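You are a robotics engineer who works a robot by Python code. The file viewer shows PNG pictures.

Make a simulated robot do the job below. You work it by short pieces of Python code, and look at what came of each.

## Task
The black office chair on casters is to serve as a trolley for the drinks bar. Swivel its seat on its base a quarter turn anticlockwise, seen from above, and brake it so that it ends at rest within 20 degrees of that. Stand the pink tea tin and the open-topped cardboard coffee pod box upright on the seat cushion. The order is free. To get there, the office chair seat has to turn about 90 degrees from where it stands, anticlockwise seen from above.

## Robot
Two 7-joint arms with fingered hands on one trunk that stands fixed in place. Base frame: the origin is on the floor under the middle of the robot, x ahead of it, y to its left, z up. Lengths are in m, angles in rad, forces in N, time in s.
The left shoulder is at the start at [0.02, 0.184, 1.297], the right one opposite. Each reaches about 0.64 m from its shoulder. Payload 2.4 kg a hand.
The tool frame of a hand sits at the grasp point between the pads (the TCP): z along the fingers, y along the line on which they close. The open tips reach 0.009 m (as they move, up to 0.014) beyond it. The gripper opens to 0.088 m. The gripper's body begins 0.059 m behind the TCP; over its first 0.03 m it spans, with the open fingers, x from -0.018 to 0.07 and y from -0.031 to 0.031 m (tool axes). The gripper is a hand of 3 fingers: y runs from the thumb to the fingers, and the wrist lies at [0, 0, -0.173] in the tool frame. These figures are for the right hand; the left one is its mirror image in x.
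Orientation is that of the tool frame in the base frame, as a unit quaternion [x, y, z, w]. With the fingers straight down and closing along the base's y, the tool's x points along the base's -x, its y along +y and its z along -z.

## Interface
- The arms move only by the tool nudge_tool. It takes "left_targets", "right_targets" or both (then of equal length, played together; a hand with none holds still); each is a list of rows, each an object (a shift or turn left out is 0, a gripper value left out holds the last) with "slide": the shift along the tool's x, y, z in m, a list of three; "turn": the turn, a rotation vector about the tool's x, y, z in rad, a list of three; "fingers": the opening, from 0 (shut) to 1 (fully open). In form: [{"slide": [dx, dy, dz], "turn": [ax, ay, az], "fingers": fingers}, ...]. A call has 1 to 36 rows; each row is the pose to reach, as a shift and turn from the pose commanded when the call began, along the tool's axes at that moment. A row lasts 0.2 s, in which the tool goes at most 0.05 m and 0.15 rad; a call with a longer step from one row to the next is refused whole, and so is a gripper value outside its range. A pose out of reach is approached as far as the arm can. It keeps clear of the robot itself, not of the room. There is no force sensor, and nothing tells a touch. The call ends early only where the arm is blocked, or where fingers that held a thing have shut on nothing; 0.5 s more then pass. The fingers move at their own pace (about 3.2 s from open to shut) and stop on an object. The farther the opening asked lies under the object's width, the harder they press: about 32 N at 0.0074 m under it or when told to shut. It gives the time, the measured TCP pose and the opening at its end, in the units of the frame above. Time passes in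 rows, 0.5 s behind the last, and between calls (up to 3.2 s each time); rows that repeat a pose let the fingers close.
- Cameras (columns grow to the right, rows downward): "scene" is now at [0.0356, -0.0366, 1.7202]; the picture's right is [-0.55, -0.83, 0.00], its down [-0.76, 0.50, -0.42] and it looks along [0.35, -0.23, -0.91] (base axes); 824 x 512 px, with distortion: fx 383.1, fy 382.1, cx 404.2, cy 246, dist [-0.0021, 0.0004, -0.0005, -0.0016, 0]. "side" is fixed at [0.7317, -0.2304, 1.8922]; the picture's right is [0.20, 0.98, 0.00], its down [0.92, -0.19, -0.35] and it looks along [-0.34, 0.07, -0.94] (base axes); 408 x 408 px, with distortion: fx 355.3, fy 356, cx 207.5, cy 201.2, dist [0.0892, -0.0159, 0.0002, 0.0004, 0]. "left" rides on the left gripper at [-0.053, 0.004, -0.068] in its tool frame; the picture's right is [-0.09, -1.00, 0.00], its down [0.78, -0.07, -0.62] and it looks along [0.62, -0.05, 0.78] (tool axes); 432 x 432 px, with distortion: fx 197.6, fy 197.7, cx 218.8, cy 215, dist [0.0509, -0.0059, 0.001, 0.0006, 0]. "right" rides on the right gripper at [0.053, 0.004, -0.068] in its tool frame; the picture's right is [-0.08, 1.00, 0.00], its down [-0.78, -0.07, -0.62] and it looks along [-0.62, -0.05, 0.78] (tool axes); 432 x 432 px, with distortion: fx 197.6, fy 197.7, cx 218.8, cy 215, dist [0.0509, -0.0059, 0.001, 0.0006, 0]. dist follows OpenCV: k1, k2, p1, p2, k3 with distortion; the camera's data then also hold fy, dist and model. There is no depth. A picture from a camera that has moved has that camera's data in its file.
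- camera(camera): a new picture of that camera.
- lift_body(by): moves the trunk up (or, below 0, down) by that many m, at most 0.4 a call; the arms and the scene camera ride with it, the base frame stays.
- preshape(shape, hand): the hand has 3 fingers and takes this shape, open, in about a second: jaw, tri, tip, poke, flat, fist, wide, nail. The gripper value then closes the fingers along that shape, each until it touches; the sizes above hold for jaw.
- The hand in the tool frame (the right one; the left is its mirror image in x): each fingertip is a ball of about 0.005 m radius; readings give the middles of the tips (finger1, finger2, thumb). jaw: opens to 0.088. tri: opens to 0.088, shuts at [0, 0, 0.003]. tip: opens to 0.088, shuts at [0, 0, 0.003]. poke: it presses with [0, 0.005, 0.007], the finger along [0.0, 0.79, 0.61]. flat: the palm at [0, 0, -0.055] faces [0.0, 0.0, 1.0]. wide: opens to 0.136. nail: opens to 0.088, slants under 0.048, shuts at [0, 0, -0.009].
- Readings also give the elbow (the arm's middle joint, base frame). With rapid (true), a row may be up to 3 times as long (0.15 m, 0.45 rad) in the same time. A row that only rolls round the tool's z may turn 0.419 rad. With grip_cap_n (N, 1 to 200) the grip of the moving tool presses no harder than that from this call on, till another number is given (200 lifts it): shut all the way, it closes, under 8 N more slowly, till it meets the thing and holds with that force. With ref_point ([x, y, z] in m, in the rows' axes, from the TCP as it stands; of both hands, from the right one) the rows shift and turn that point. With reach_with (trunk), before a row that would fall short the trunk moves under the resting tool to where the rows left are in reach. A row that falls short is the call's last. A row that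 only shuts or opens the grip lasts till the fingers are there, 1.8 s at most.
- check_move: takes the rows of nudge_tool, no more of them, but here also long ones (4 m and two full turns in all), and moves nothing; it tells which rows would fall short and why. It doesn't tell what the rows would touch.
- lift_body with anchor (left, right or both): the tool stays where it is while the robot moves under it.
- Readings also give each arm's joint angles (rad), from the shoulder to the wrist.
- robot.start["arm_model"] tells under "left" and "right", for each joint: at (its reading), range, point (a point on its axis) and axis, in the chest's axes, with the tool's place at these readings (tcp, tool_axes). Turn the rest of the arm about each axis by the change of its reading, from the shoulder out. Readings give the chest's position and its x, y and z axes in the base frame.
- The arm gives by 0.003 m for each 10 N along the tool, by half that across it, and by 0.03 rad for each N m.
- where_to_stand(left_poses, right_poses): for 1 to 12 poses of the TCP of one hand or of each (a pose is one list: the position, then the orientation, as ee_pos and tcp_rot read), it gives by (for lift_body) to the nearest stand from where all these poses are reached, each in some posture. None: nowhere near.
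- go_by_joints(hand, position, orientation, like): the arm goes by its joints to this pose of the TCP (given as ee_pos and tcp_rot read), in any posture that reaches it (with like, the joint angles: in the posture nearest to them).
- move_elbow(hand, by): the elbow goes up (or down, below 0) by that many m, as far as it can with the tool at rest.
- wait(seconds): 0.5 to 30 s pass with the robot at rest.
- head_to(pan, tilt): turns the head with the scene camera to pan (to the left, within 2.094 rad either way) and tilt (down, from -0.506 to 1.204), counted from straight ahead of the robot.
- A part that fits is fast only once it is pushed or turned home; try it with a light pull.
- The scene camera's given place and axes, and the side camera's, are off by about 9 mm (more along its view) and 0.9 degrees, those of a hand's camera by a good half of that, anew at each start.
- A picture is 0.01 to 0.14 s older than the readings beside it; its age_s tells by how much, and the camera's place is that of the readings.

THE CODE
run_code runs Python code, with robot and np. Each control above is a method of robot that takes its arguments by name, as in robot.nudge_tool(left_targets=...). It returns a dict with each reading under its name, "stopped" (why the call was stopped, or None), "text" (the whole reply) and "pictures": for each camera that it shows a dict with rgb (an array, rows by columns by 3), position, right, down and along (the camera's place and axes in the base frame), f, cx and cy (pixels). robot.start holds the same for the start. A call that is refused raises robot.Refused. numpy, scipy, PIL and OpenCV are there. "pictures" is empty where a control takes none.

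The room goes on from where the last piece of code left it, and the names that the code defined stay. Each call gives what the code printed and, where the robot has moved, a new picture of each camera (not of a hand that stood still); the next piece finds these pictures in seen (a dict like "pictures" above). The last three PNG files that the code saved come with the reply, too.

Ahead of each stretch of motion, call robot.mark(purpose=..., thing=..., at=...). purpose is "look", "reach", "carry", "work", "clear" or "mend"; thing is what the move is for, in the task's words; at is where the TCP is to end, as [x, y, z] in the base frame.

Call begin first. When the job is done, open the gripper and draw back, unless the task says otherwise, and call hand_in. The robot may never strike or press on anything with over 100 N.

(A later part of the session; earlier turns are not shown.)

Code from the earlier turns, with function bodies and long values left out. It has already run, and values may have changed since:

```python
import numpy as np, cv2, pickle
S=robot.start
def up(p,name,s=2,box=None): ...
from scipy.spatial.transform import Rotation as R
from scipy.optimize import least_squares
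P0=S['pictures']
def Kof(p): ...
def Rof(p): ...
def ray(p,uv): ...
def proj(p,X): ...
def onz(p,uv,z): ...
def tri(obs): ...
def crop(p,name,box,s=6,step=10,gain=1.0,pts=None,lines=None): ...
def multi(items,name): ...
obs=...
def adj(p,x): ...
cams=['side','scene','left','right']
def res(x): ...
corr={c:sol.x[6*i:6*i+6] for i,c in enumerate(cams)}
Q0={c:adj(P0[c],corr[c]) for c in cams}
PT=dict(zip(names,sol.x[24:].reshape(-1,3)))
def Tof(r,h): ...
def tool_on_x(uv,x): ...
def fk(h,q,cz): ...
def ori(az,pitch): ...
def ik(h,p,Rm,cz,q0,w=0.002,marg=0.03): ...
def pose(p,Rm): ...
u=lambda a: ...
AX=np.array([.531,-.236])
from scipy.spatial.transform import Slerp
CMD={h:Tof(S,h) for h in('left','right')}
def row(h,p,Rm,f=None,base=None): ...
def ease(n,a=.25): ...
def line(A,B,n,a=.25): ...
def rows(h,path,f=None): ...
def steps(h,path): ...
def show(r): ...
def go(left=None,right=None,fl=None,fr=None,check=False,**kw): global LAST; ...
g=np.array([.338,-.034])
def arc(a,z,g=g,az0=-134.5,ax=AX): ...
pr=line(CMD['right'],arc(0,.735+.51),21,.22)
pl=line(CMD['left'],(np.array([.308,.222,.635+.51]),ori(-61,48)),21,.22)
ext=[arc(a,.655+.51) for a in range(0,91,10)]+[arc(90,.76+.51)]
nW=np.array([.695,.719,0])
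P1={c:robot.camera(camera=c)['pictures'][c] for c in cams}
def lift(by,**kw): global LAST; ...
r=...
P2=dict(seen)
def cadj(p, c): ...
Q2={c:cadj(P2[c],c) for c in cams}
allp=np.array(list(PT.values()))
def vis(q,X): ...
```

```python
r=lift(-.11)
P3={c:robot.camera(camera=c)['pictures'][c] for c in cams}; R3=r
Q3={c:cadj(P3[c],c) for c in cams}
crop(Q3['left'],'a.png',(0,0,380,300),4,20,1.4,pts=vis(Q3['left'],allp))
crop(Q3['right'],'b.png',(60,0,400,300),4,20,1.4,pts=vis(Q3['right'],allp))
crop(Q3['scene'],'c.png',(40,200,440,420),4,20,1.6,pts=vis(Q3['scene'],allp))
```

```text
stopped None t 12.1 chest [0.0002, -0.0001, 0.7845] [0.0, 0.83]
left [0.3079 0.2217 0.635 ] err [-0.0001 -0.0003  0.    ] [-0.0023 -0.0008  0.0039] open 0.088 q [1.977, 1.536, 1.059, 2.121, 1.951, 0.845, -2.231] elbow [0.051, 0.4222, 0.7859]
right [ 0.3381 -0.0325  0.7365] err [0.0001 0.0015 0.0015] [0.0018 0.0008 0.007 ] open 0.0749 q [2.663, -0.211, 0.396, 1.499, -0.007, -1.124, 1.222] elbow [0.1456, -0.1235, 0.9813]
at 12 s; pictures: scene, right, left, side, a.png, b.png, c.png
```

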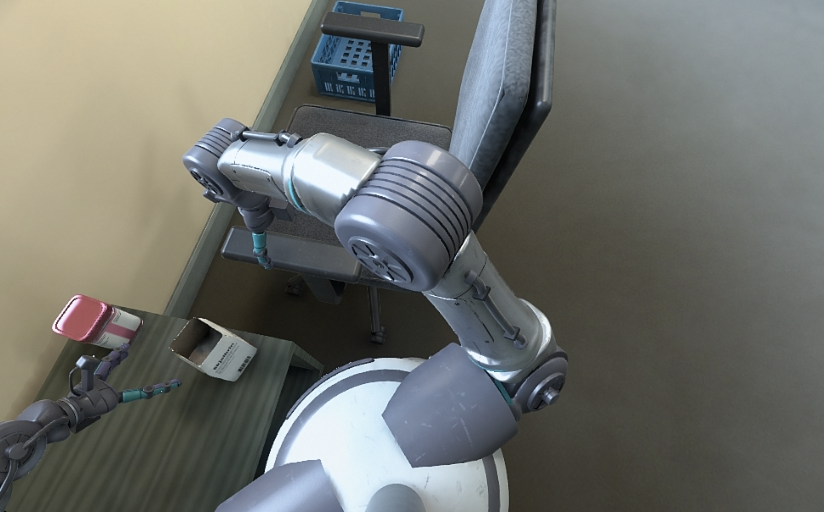

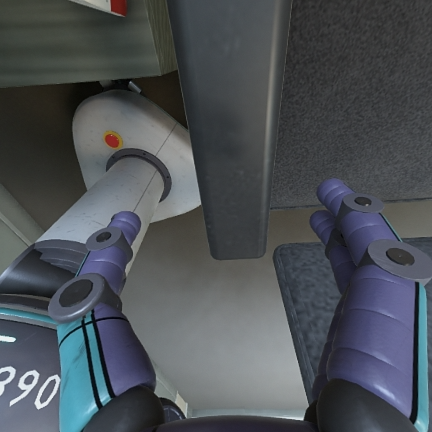

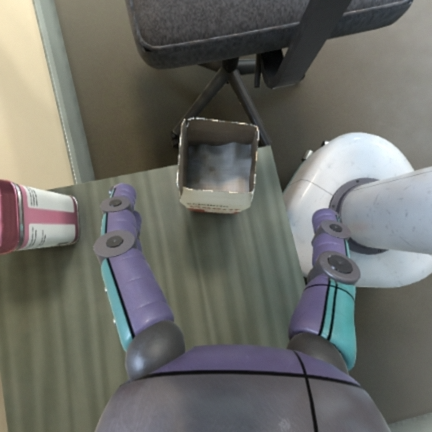

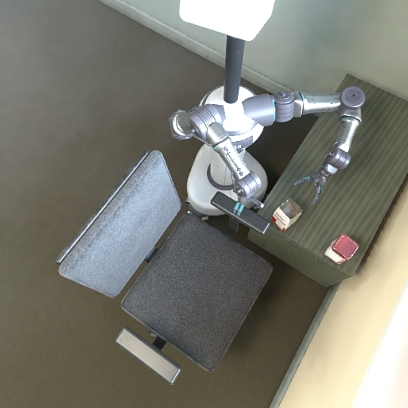

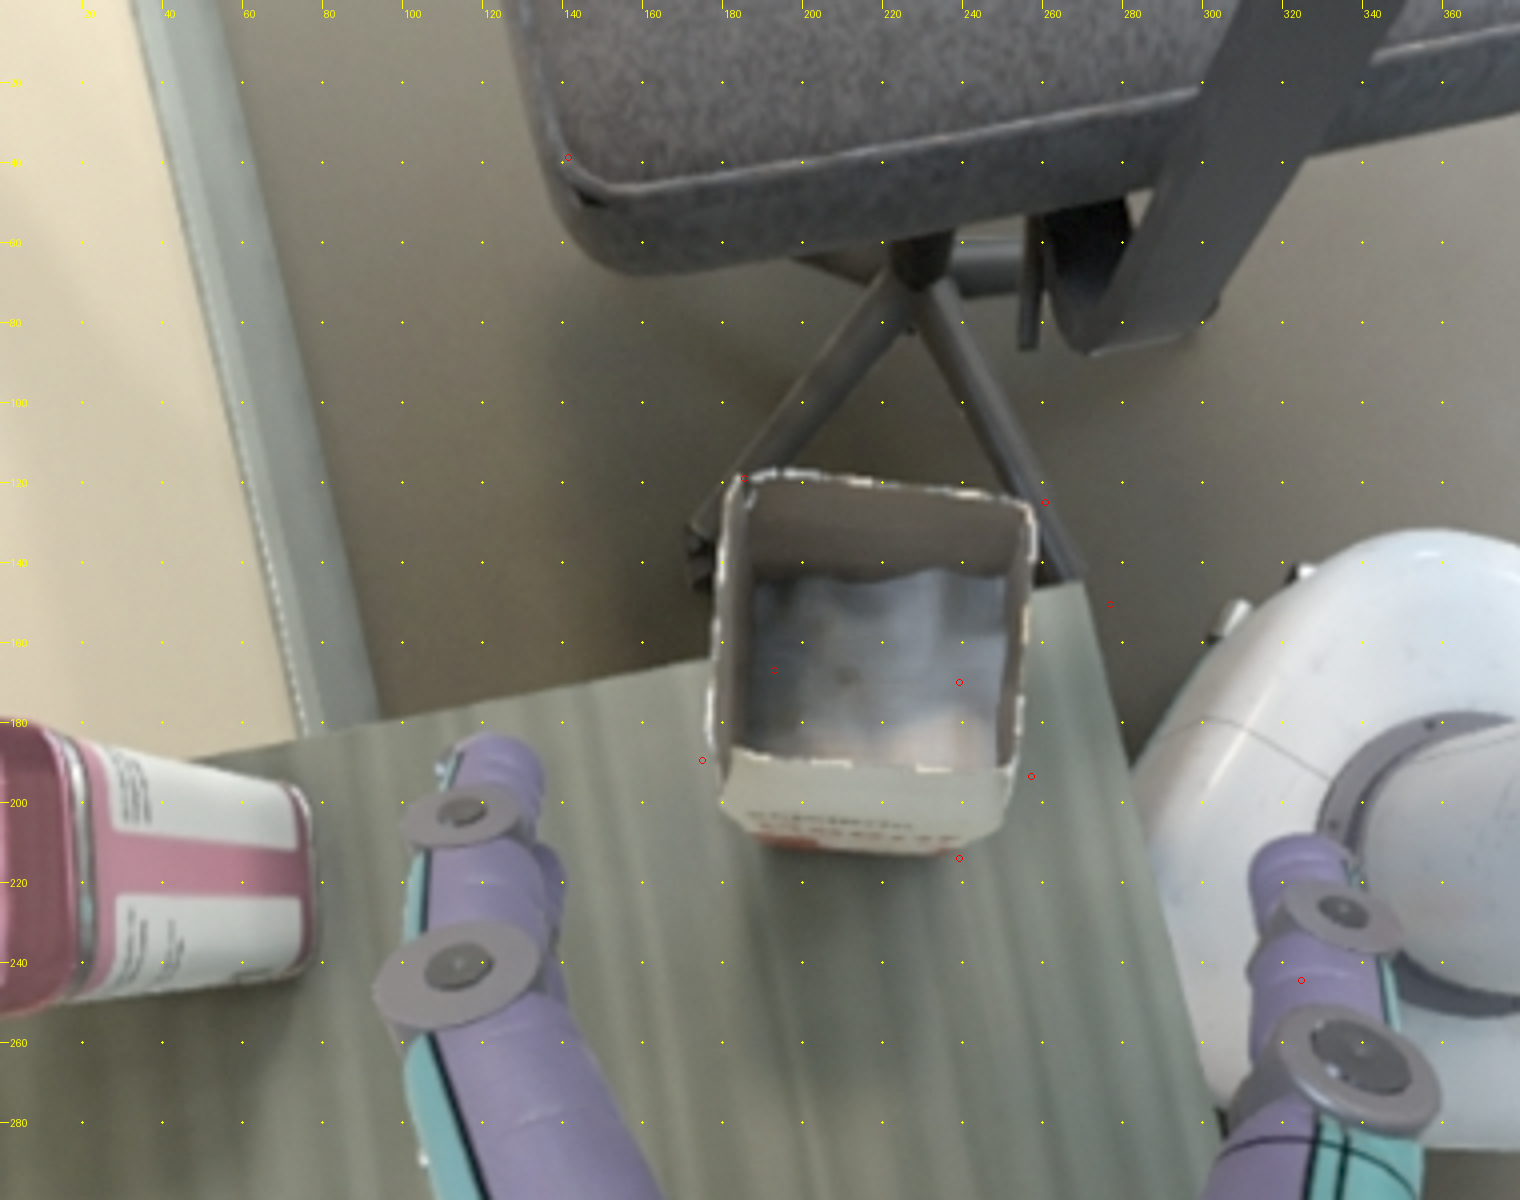

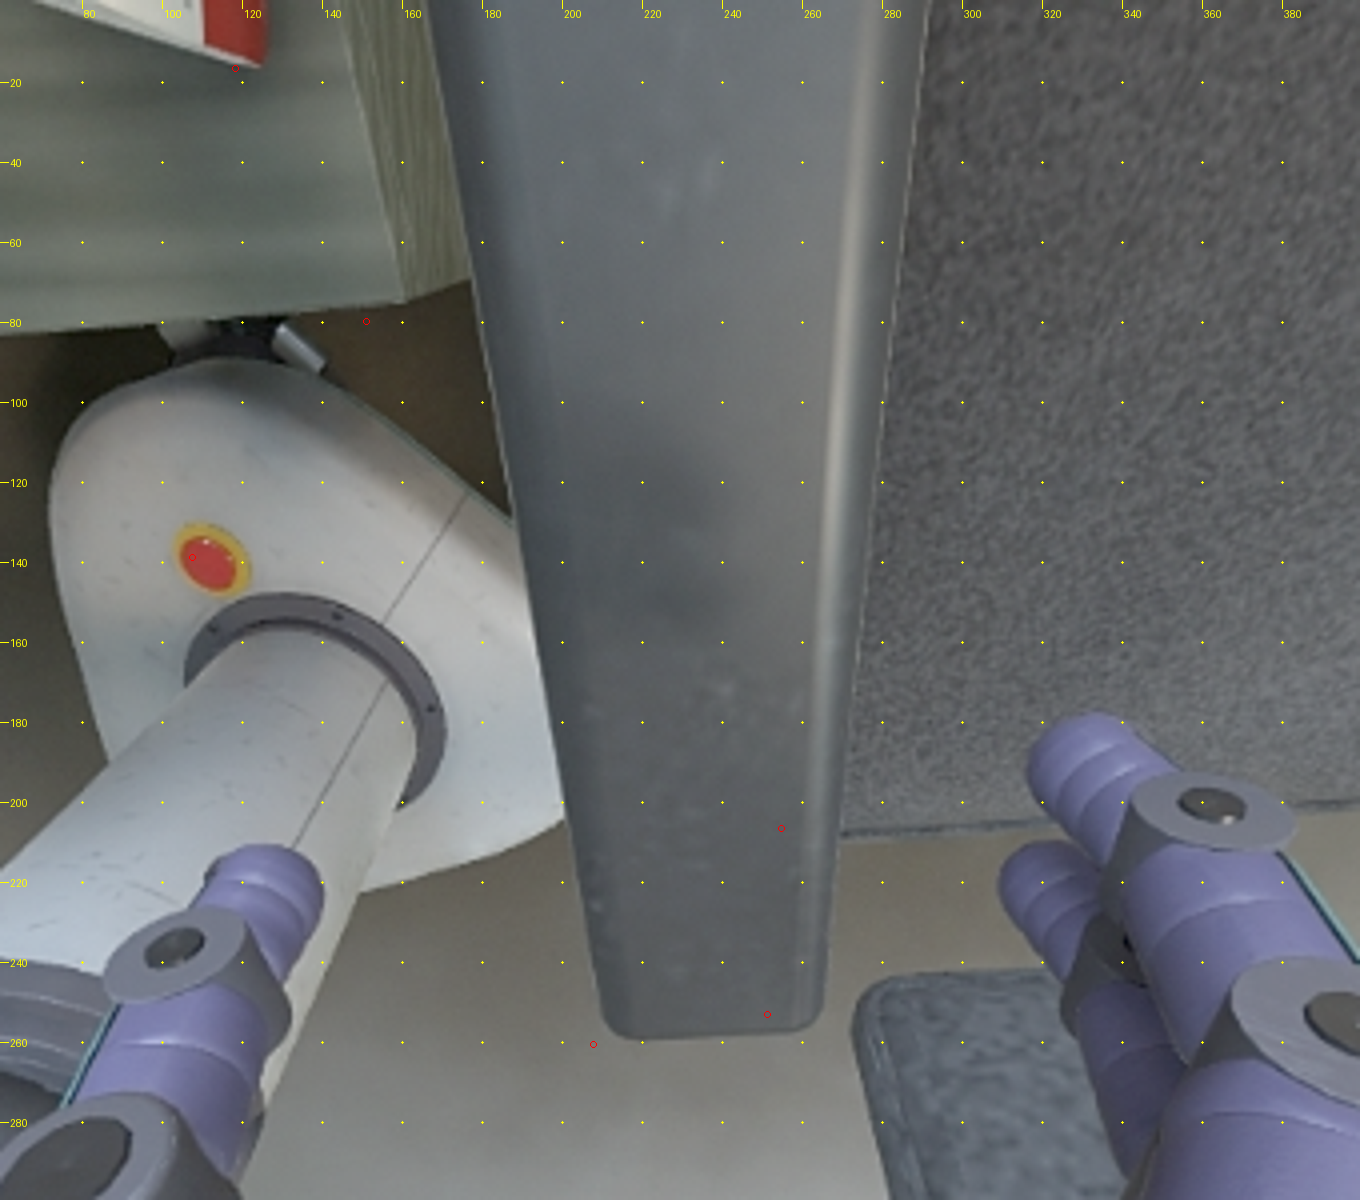

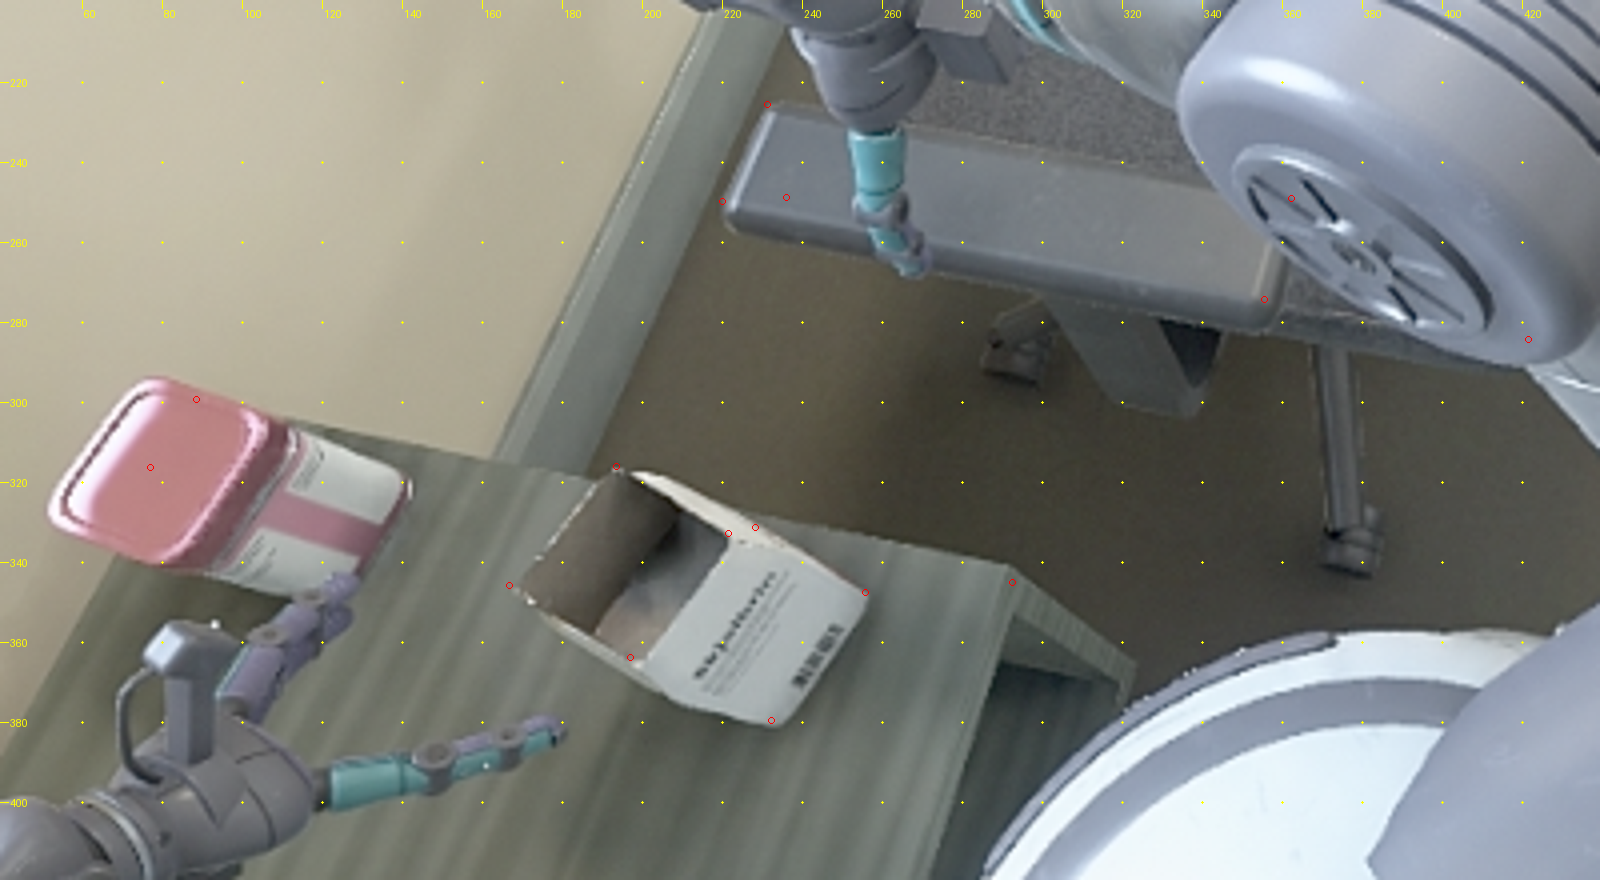

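```python
PP={'0':P0,'1':P1,'2':P2,'3':P3}
O={n:{c+'0':uv for c,uv in o.items()} for n,o in obs.items()}
O['estop'].update(right2=(126.5,128.2),right3=(111.5,140.3),left2=(301.8,236))
O['cabR']=dict(left2=(254,165),left3=(270,144.7),right2=(173.3,70),right3=(160.5,74.5),scene2=(304.5,350.5),scene3=(291.7,341),left0=(212.5,88.5))
O['boxB'].update(left2=(191.5,161),left3=(183.5,118.5),scene2=(221,331),scene3=(194,316.5))
O['boxA'].update(left2=(238.3,165.5),left3=(257.5,126),scene2=(245.5,346.5),scene3=(221.7,335))
O['boxC'].update(left2=(189.3,202),left3=(177,187),scene2=(200,357),scene3=(168,346))
O['boxD'].update(left2=(235,204),left3=(253,191),scene2=(226,373),scene3=(199,365))
O['boxAb'].update(right2=(147,24.5),right3=(124.5,15.5),scene2=(273,357),scene3=(257,348.5))
O['tin'].update(left2=(49,221.5),scene2=(119,331),scene3=(79,317))
O['leg1']=dict(left2=(177.5,147),left3=(173,132),scene3=(288.5,283.5))
O['leg2']=dict(left2=(259.5,156.5),scene2=(378.5,338),scene3=(376,330))
O['cabW'].pop('scene0',None)
def cadj2(p,x):
    M=Rof(p).T; return adj(p,np.r_[M@x[:3],M@x[3:]])
def tipw(r,h,i):
    p,Rm=Tof(r,h); return p+Rm@np.array(r[h+'_fingertips'][i])
known=[('left3',tipw(R3,'left',2),(324.5,220)),('left3',tipw(R3,'left',0),(122.5,194.5)),
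       ('right3',tipw(R3,'right',2),(125.5,223)),('right3',tipw(R3,'right',0),(332,191)),('right3',tipw(R3,'right',1),(323,221.5)),
       ('scene3',tipw(R3,'left',2),(177.5,382)),('scene3',tipw(R3,'right',2),(268,265)),('scene0',tipw(S,'left',2),(242.5,214)),
       ('side0',tipw(S,'right',2),(128.3,139)),('side0',tipw(S,'left',2),(281.5,102.5))]
def BA():
    global CORR,PT
    names=list(O); get=lambda k:PP[k[-1]][k[:-1]]
    keys=sorted({k for o in O.values() for k in o}|{k[0] for k in known})
    X0=np.array([tri([(get(k),uv) for k,uv in O[n].items()])[0] for n in names])
    def res(x):
        Q={k:cadj2(get(k),x[6*cams.index(k[:-1]):][:6]) for k in keys}
        X=x[24:].reshape(-1,3); r=[]
        for n,Xi in zip(names,X):
            w=0.3 if n.startswith(('seat','back','shell')) else (.6 if n[0] in 'nf' else 1.1)
            for k,uv in O[n].items(): r+=list(w*(proj(Q[k],Xi)[0]-uv))
        for k,Xi,uv in known: r+=list(.6*(proj(Q[k],Xi)[0]-uv))
        for i,c in enumerate(cams):
            k=1 if i<2 else .55
            r+=list(x[6*i:6*i+3]/(.007*k))+list(x[6*i+3:6*i+6]/(.01*k))
        return np.array(r)
    sol=least_squares(res,np.r_[np.zeros(24),X0.ravel()],loss='soft_l1',max_nfev=25)
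    CORR={c:sol.x[6*i:6*i+6] for i,c in enumerate(cams)};print(CORR)
    PT=dict(zip(names,sol.x[24:].reshape(-1,3)))
    for n in names: print(n,PT[n],' '.join(k+str(np.round(proj(cadj2(get(k),CORR[k[:-1]]),PT[n])[0]-uv,1)) for k,uv in O[n].items()))
    for k,Xi,uv in known: print(k,proj(cadj2(get(k),CORR[k[:-1]]),Xi)[0]-uv)
BA()
def Qs(P): return {c:cadj2(P[c],CORR[c]) for c in P}
Q0,Q1,Q2,Q3=map(Qs,(P0,P1,P2,P3))
a,b=PT['leg1'][:2],PT['leg2'][:2]; m=(a+b)/2; e=(a-b); L=np.linalg.norm(e); n=np.array([e[1],-e[0]])/L
print('axis from legs',m+n*L/2/np.tan(np.radians(36)),L/2/np.sin(np.radians(36)))
for z in(.12,.14,.16,.18): print(z,onz(Q3['left'],(229,66),z))
nc=np.mean([PT[k] for k in('nRO','nRI','nFO','nFI')],0); fc=np.mean([PT[k] for k in('fRO','fRI','fFO','fFI')],0)
print(nc,fc,(nc+fc)/2,np.mean([PT['seat'+k] for k in('FR','FL','BL','BR')],0))
for z in (.655,.66,.665):
  for q,L in((Q3['right'],[(170.5,20),(208,240),(289.5,20),(266,240)]),(Q2['right'],[(189,20),(210.5,180),(257.7,20),(252.3,180)])):
    X=np.array([onz(q,uv,z) for uv in L])[:,:2]; print(z,(X-g)@u(135.5),(X-g)@u(45.5))
```

```text
{'side': array([ 0.001 , -0.0027,  0.0018, -0.0017, -0.0053,  0.0018]), 'scene': array([ 0.0019, -0.0103, -0.0097,  0.0013,  0.0114,  0.0004]), 'left': array([-0.0037, -0.0041, -0.0108, -0.0032,  0.0076,  0.0067]), 'right': array([-0.0013, -0.0015,  0.0032, -0.0034, -0.0068,  0.0073])}
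boxA [0.3234 0.1329 0.5654] side0[-0.3  0.1] scene0[-0.2  0.5] left0[-0.2 -0.3] right0[0.8 0. ] left2[0.1 0.4] left3[-0.1 -0.1] scene2[0.2 0. ] scene3[ 0.4 -0.5]
boxB [0.3809 0.162  0.5622] side0[0.1 0.2] scene0[-0.8 -0. ] left0[ 0.2 -0.6] right0[-0.1  0.8] left2[1.8 0.4] left3[ 0.  -0.1] scene2[-0.2 -0.2] scene3[-0.   0.2]
boxC [0.3532 0.2151 0.5658] side0[-0.2 -0.6] scene0[ 0.5 -0.5] left0[-0.4 -0.1] right0[-0.5 -0.7] left2[-0.1  0.8] left3[-0.5 -1.2] scene2[-0.4  0.4] scene3[0.4 0.9]
boxD [0.2968 0.1837 0.5674] side0[0.4 0.1] scene0[-0.1 -0.2] left0[ 0.2 -0.5] right0[-0.6  0.1] left2[0.5 1.6] left3[ 0.  -0.4] scene2[0.2 0.2] scene3[-0.4 -0. ]
boxAb [0.3214 0.1243 0.416 ] side0[-0.1  0.8] scene0[ 0.2 -0.3] right0[ 0.1 -0.6] right2[ 0.8 -0.5] right3[-0.5  0.3] scene2[-0.   0.1] scene3[-0.1  0. ]
boxBb [0.3869 0.1602 0.4095] side0[ 0. -0.] right0[-0.  0.]
boxDb [0.2859 0.186  0.429 ] scene0[-0.3 -0.1] right0[-0.2 -0.2]
tin [0.5151 0.3476 0.525 ] side0[-0.  -0.5] scene0[1.1 0.2] right0[-0.3  0.8] left2[-0.2  0.4] scene2[ 0.  -0.3] scene3[-0.   0.2]
cabW [0.6184 0.3866 0.4074] side0[-0.4  0.5] right0[ 0.5 -0.1]
cabR [0.2971 0.0576 0.4111] left2[0.8 0.6] left3[0.2 0.1] right2[ 0.4 -0.8] right3[ 0.  -0.1] scene2[-0.4 -0.4] scene3[ 0.5 -0.2] left0[-0.2  0.5]
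nRO [ 0.2487 -0.1008  0.6715] side0[ 0.5 -1.1] scene0[-0.3  0.8] right0[-0.8  1.3] left0[0.1 1.3]
nRI [ 0.2827 -0.1321  0.6649] side0[0.1 0.1] scene0[1.3 0.4] right0[0.4 2.6] left0[-0.6  1.8]
nFO [0.4046 0.0562 0.6659] side0[-0.2 -0.7] scene0[-0.1  0.4] right0[-0.  -0.4] left0[ 0.5 -1. ]
nFI [0.4367 0.0244 0.6645] side0[-0.5  0.1] scene0[ 0.3 -0.4] right0[ 0.2 -0. ] left0[-0.8  0. ]
fRI [ 0.6477 -0.4953  0.6595] side0[-0.2 -0. ] scene0[0.3 0.6] right0[0.3 0.8]
fRO [ 0.6794 -0.5258  0.664 ] side0[0.2 0. ] scene0[0.4 0.3] right0[0.  0.5]
fFI [ 0.8032 -0.3384  0.664 ] side0[-0.2 -0.1] scene0[-0.5  0.2] right0[-0.4  0.1]
fFO [ 0.8342 -0.3695  0.6696] side0[ 0.3 -0.1] scene0[-0.4  0. ] right0[-1. -0.]
seatFR [ 0.8443 -0.2498  0.4402] side0[0.5 0. ] scene0[0.6 0.1] right0[0.  0.4]
seatFL [0.5259 0.0625 0.4578] side0[-0.9 -0.3] scene0[-0.1  1.2] right0[0.2 1.6]
seatBL [ 0.2382 -0.2312  0.4475] side0[-0.1  0.7] scene0[-1.7 -0.7] right0[-1.2 -0.6] left0[-0.6  1. ]
seatBR [ 0.5538 -0.5381  0.4573] side0[0.8 0.8] left0[0.4 0.7]
shellN [ 0.1937 -0.3108  0.9496] side0[0.2 0. ] scene0[ 0.1 -0. ]
shellF [ 0.4693 -0.5841  0.9482] side0[-0.2 -0.1] right0[0.1 0. ]
backTopF [ 0.5057 -0.5646  0.9587] side0[3.2 0.9] right0[-0.8  0.2] scene0[ 1.7 -0.3]
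backTopN [ 0.2135 -0.2726  0.9703] side0[1.  0.7] scene0[ 0.6 -0.2] left0[0.  0.5]
estop [0.0631 0.1042 0.2717] side0[0.1 0.1] left0[ 0.2 -0.5] right2[ 0.7 -0.2] right3[-0.2  0.1] left2[0.4 0.5]
leg1 [0.5759 0.0261 0.0721] left2[ 0.5 -0.3] left3[0.1 1.2] scene3[-0.3 -0.9]
leg2 [ 0.2914 -0.1241  0.0754] left2[-0.4 -1.8] scene2[-0.3  0.2] scene3[0.3 0.6]
left3 [-1.9263  0.1055]
left3 [-0.0308 -1.091 ]
right3 [ 0.1236 -0.5365]
right3 [ 1.3246 -0.3396]
right3 [-2.5802  0.9457]
scene3 [-0.3319  0.1044]
scene3 [ 0.4716 -1.1157]
scene0 [-1.0933 -1.3578]
side0 [-0.2641 -0.0141]
side0 [ 0.3622 -0.5978]
axis from legs [ 0.537  -0.2448] 0.2736193569178763
0.12 [ 0.5276 -0.2393  0.12  ]
0.14 [ 0.5206 -0.2239  0.14  ]
0.16 [ 0.5136 -0.2086  0.16  ]
0.18 [ 0.5066 -0.1932  0.18  ]
[ 0.3432 -0.0381  0.6667] [ 0.7411 -0.4322  0.6643] [ 0.5422 -0.2351  0.6655] [ 0.5406 -0.2392  0.4507]
0.655 [ 0.0223  0.0233 -0.0382 -0.0365] [ 0.0689 -0.0924  0.0632 -0.0975]
0.655 [ 0.0256  0.0253 -0.0361 -0.0347] [ 0.0772 -0.0841  0.0715 -0.0896]
0.66 [ 0.0214  0.0224 -0.0369 -0.0353] [ 0.0684 -0.0873  0.0629 -0.0923]
0.66 [ 0.0251  0.0248 -0.0354 -0.034 ] [ 0.0768 -0.0814  0.0711 -0.0868]
0.665 [ 0.0206  0.0216 -0.0356 -0.0341] [ 0.0679 -0.0822  0.0626 -0.087 ]
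0.665 [ 0.0246  0.0243 -0.0347 -0.0333] [ 0.0763 -0.0787  0.0707 -0.084 ]
at 12 s; pictures: none, as the robot has not moved
```

```python
g=np.array([.3425,-.0385]); AX=np.array([.537,-.242])
A=lambda a,z:arc(a,z,g,-134.8,AX)
pd=line(CMD['right'],A(0,.655),7,.35)
turn=[A(90*s,.655) for s in ease(28,.25)]
print(go(right=pd+turn,check=True))
robot.mark(purpose="reach",thing="office chair armrest",at=[0.3425,-0.0385,0.655])
r=go(right=pd+[pd[-1]],fr=[.87]*7+[.55],grip_cap_n=25)
print(r['right_fingertips'])
```

```text
every row is in reach
right fingertips at the last pose, as now bent (base frame): [[0.357, -0.4, 0.652], [0.368, -0.412, 0.652], [0.303, -0.466, 0.653]]
stopped None t 15.0 chest [0.0002, -0.0001, 0.7847] [0.0, 0.83]
left [0.3071 0.2222 0.6353] err [-0.0009  0.0002  0.0003] [-0.0023 -0.0008  0.0039] open 0.088 q [1.976, 1.536, 1.058, 2.121, 1.951, 0.843, -2.231] elbow [0.051, 0.4222, 0.7859]
right [ 0.342  -0.0379  0.6547] err [-0.0005  0.0006 -0.0003] [ 0.0011  0.0026 -0.0012] open 0.0533 q [2.485, -0.222, 0.382, 1.616, -0.089, -0.843, 1.274] elbow [0.1781, -0.1217, 0.9569]
[[0.0074, 0.0331, 0.004], [-0.0072, 0.032, 0.0036], [-0.0002, -0.0328, 0.0027]]
at 15 s; pictures: scene, right, side
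```

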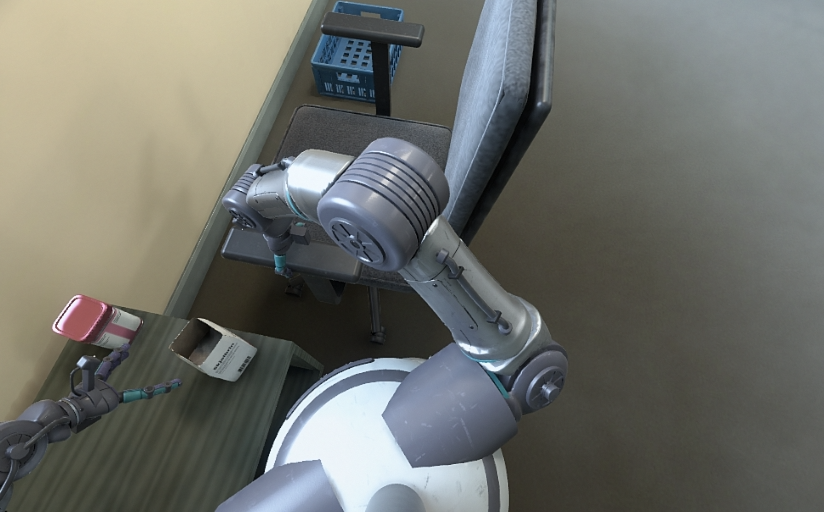

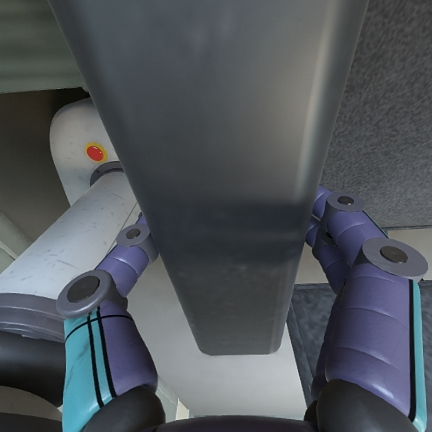

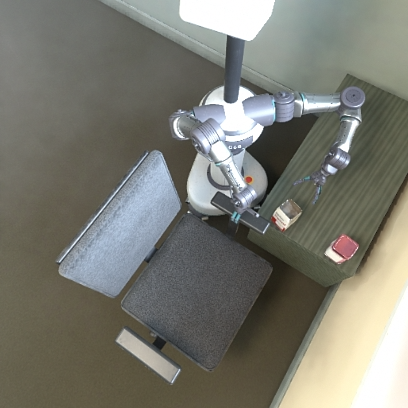

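```python
P4=dict(seen)
robot.mark(purpose="work",thing="office chair seat",at=[float(v) for v in A(90,.655)[0]])
r=go(right=[A(22*s,.655) for s in ease(11,.4)])
print(r['right_fingertips'])
pl5=robot.camera(camera='left')['pictures']['left']
multi([(P3['left'],(120,0,340,200),4,20,1.5),(pl5,(120,0,340,200),4,20,1.5)],'a.png')
```

```text
stopped None t 17.6 chest [-0.0001, -0.0, 0.7847] [0.0, 0.83]
left [0.3069 0.2223 0.6354] err [-0.0011  0.0003  0.0004] [-0.0023 -0.0008  0.0039] open 0.088 q [1.976, 1.536, 1.058, 2.121, 1.951, 0.843, -2.232] elbow [0.051, 0.4222, 0.7859]
right [ 0.2791 -0.125   0.6536] err [-0.0013  0.0012 -0.0014] [-0.0022 -0.0039  0.002 ] open 0.0523 q [2.7, 0.059, 0.304, 2.135, -0.318, -0.62, 0.909] elbow [0.1462, -0.1906, 0.9931]
[[0.008, 0.0328, 0.0037], [-0.0081, 0.0313, 0.0048], [-0.0002, -0.0341, 0.0014]]
at 18 s; pictures: scene, right, side, a.png
```

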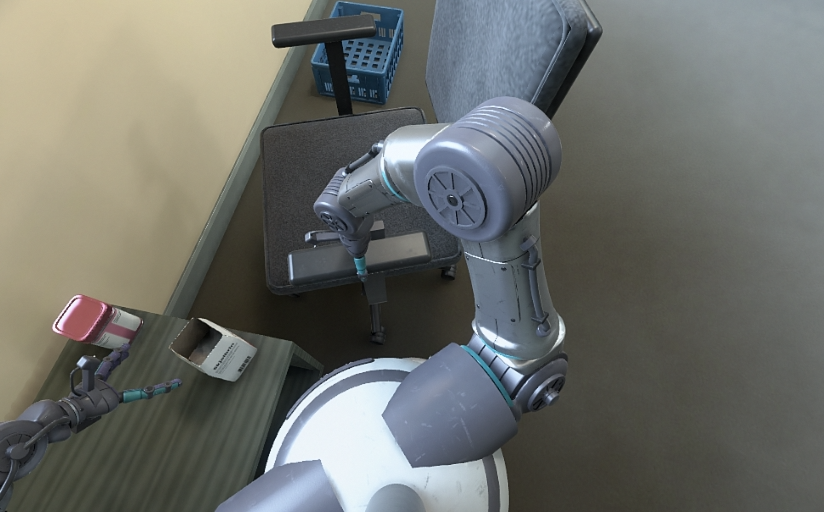

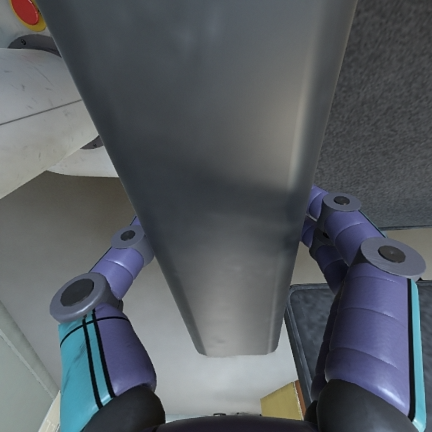

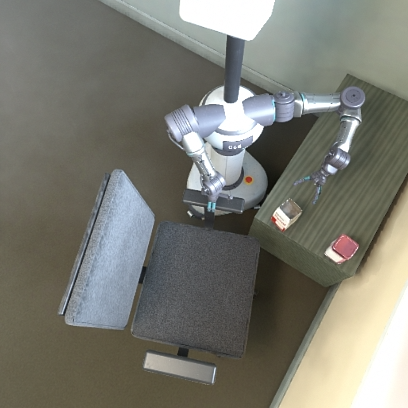

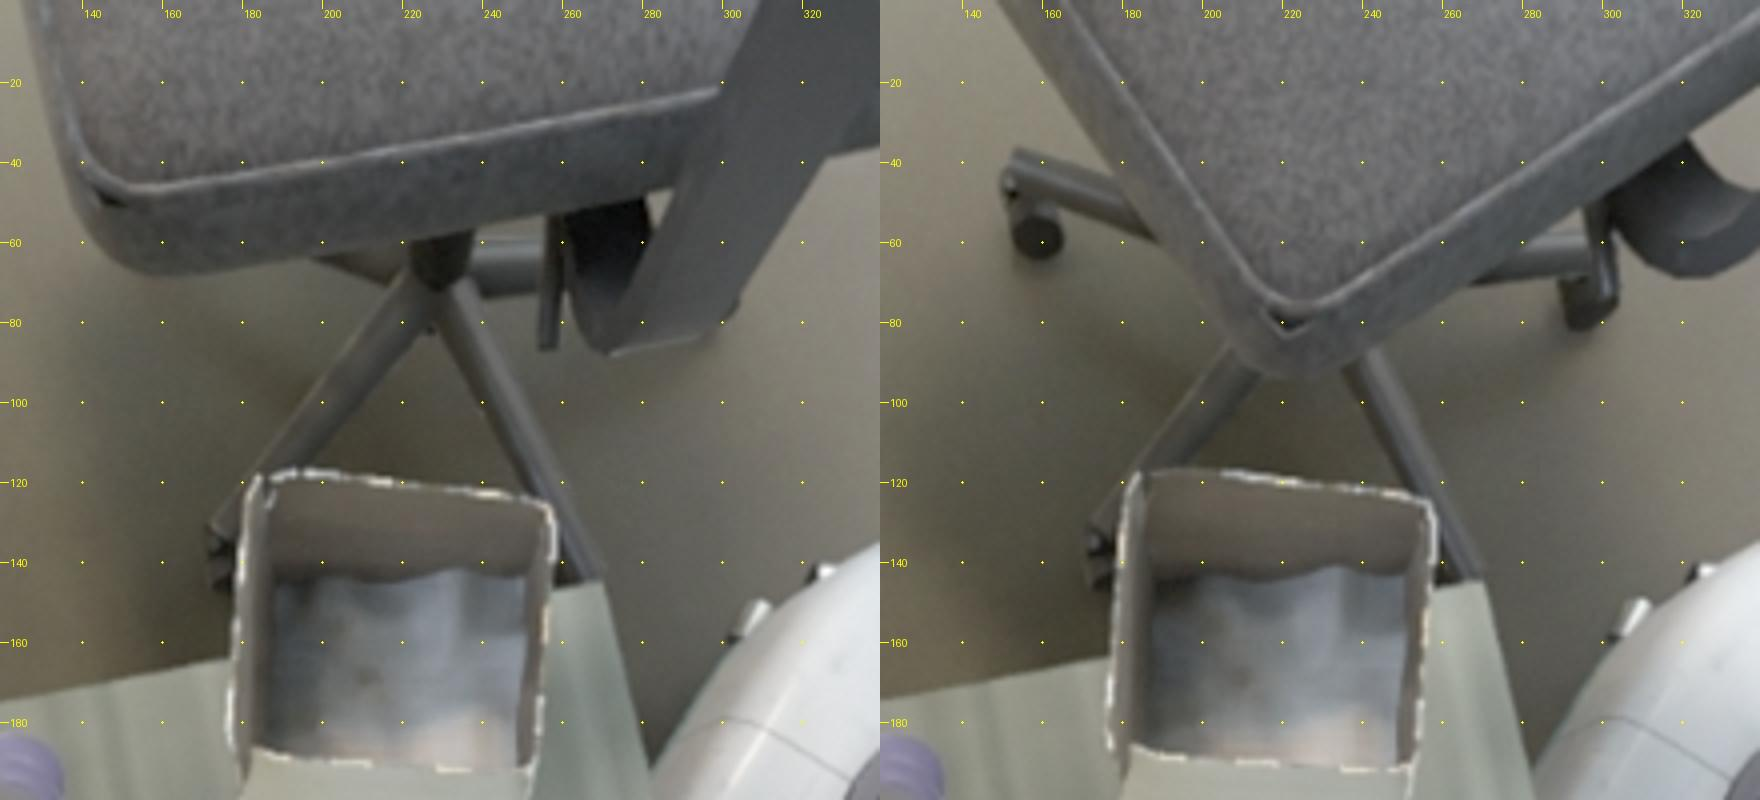

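```python
r=go(right=[A(22+68*s,.655) for s in ease(22,.35)])
print(r['right_fingertips'])
pl6=robot.camera(camera='left')['pictures']['left']
multi([(P3['left'],(120,0,340,200),4,20,1.5),(pl6,(120,0,340,200),4,20,1.5)],'a.png')
```

```text
stopped None t 22.5 chest [-0.0002, -0.0011, 0.7855] [0.0, 0.83]
left [0.3072 0.2214 0.6356] err [-0.0008 -0.0006  0.0006] [-0.0006 -0.0018  0.0045] open 0.088 q [1.976, 1.538, 1.058, 2.124, 1.95, 0.843, -2.229] elbow [0.0517, 0.4231, 0.7846]
right [ 0.3295 -0.4367  0.6535] err [-0.004  -0.0002 -0.0015] [0.0045 0.0003 0.0023] open 0.0514 q [2.513, 0.922, 0.084, 1.258, -0.829, -1.21, -1.004] elbow [0.1253, -0.3729, 0.8902]
[[0.0072, 0.0291, 0.0044], [-0.0083, 0.0293, 0.0036], [0.0008, -0.0379, 0.0013]]
at 22 s; pictures: scene, right, side, a.png
```

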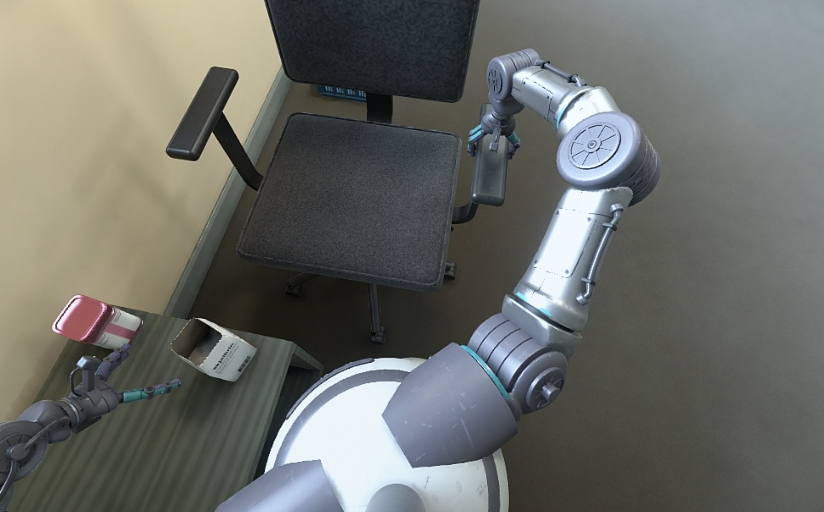

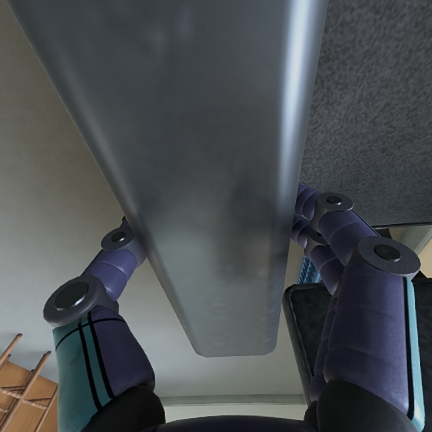

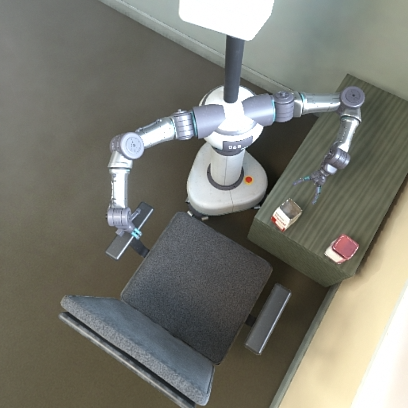

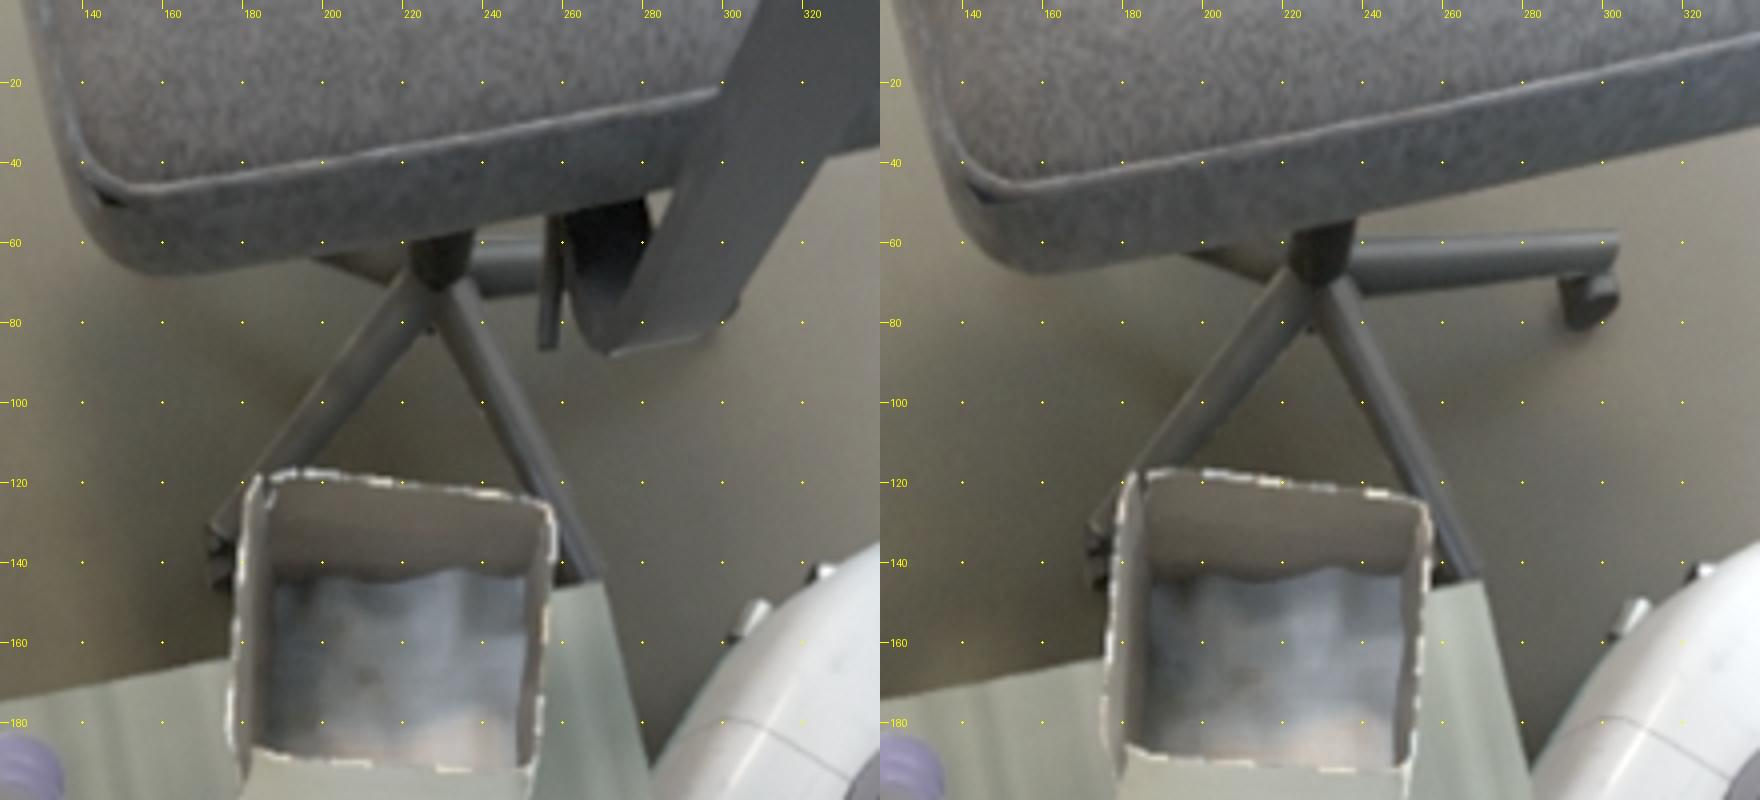

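```python
P6=dict(seen); P6['left']=pl6
p,Rm=CMD['right']; p1=p-.006*Rm[:,1]
p2=np.r_[p1[:2]+[-.03,0.0],.77]
robot.mark(purpose="clear",thing="office chair armrest",at=[float(v) for v in p2])
path=line((p,Rm),(p1,Rm),4,.4)
for s in ease(8,.35): path.append((np.r_[p1[:2]+(p2-p1)[:2]*s**3,p1[2]+(p2-p1)[2]*s],Rm))
r=go(right=path,fr=[.9]*len(path))
P7={c:robot.camera(camera=c)['pictures'][c] for c in cams}; R7=r; Q7=Qs(P7)
crop(Q7['side'],'a.png',(40,180,320,408),5,20,1.3)
crop(Q7['scene'],'b.png',(150,40,540,340),4,20,1.5)
crop(Q7['left'],'c.png',(100,0,432,230),4,20,1.3)
```

```text
stopped None t 26.3 chest [-0.0001, 0.0001, 0.7877] [0.0, 0.83]
left [0.3076 0.2217 0.6352] err [-0.0004 -0.0003  0.0002] [-0.0023 -0.0008  0.0039] open 0.088 q [1.974, 1.536, 1.056, 2.122, 1.948, 0.84, -2.231] elbow [0.0573, 0.4231, 0.7871]
right [ 0.2989 -0.4396  0.7709] err [-0.0004  0.0012  0.0009] [-0.0029  0.0034 -0.0003] open 0.0808 q [2.852, 0.859, 0.035, 1.201, -0.827, -1.557, -1.044] elbow [0.0901, -0.366, 0.9315]
at 26 s; pictures: scene, right, side, a.png, b.png, c.png
```

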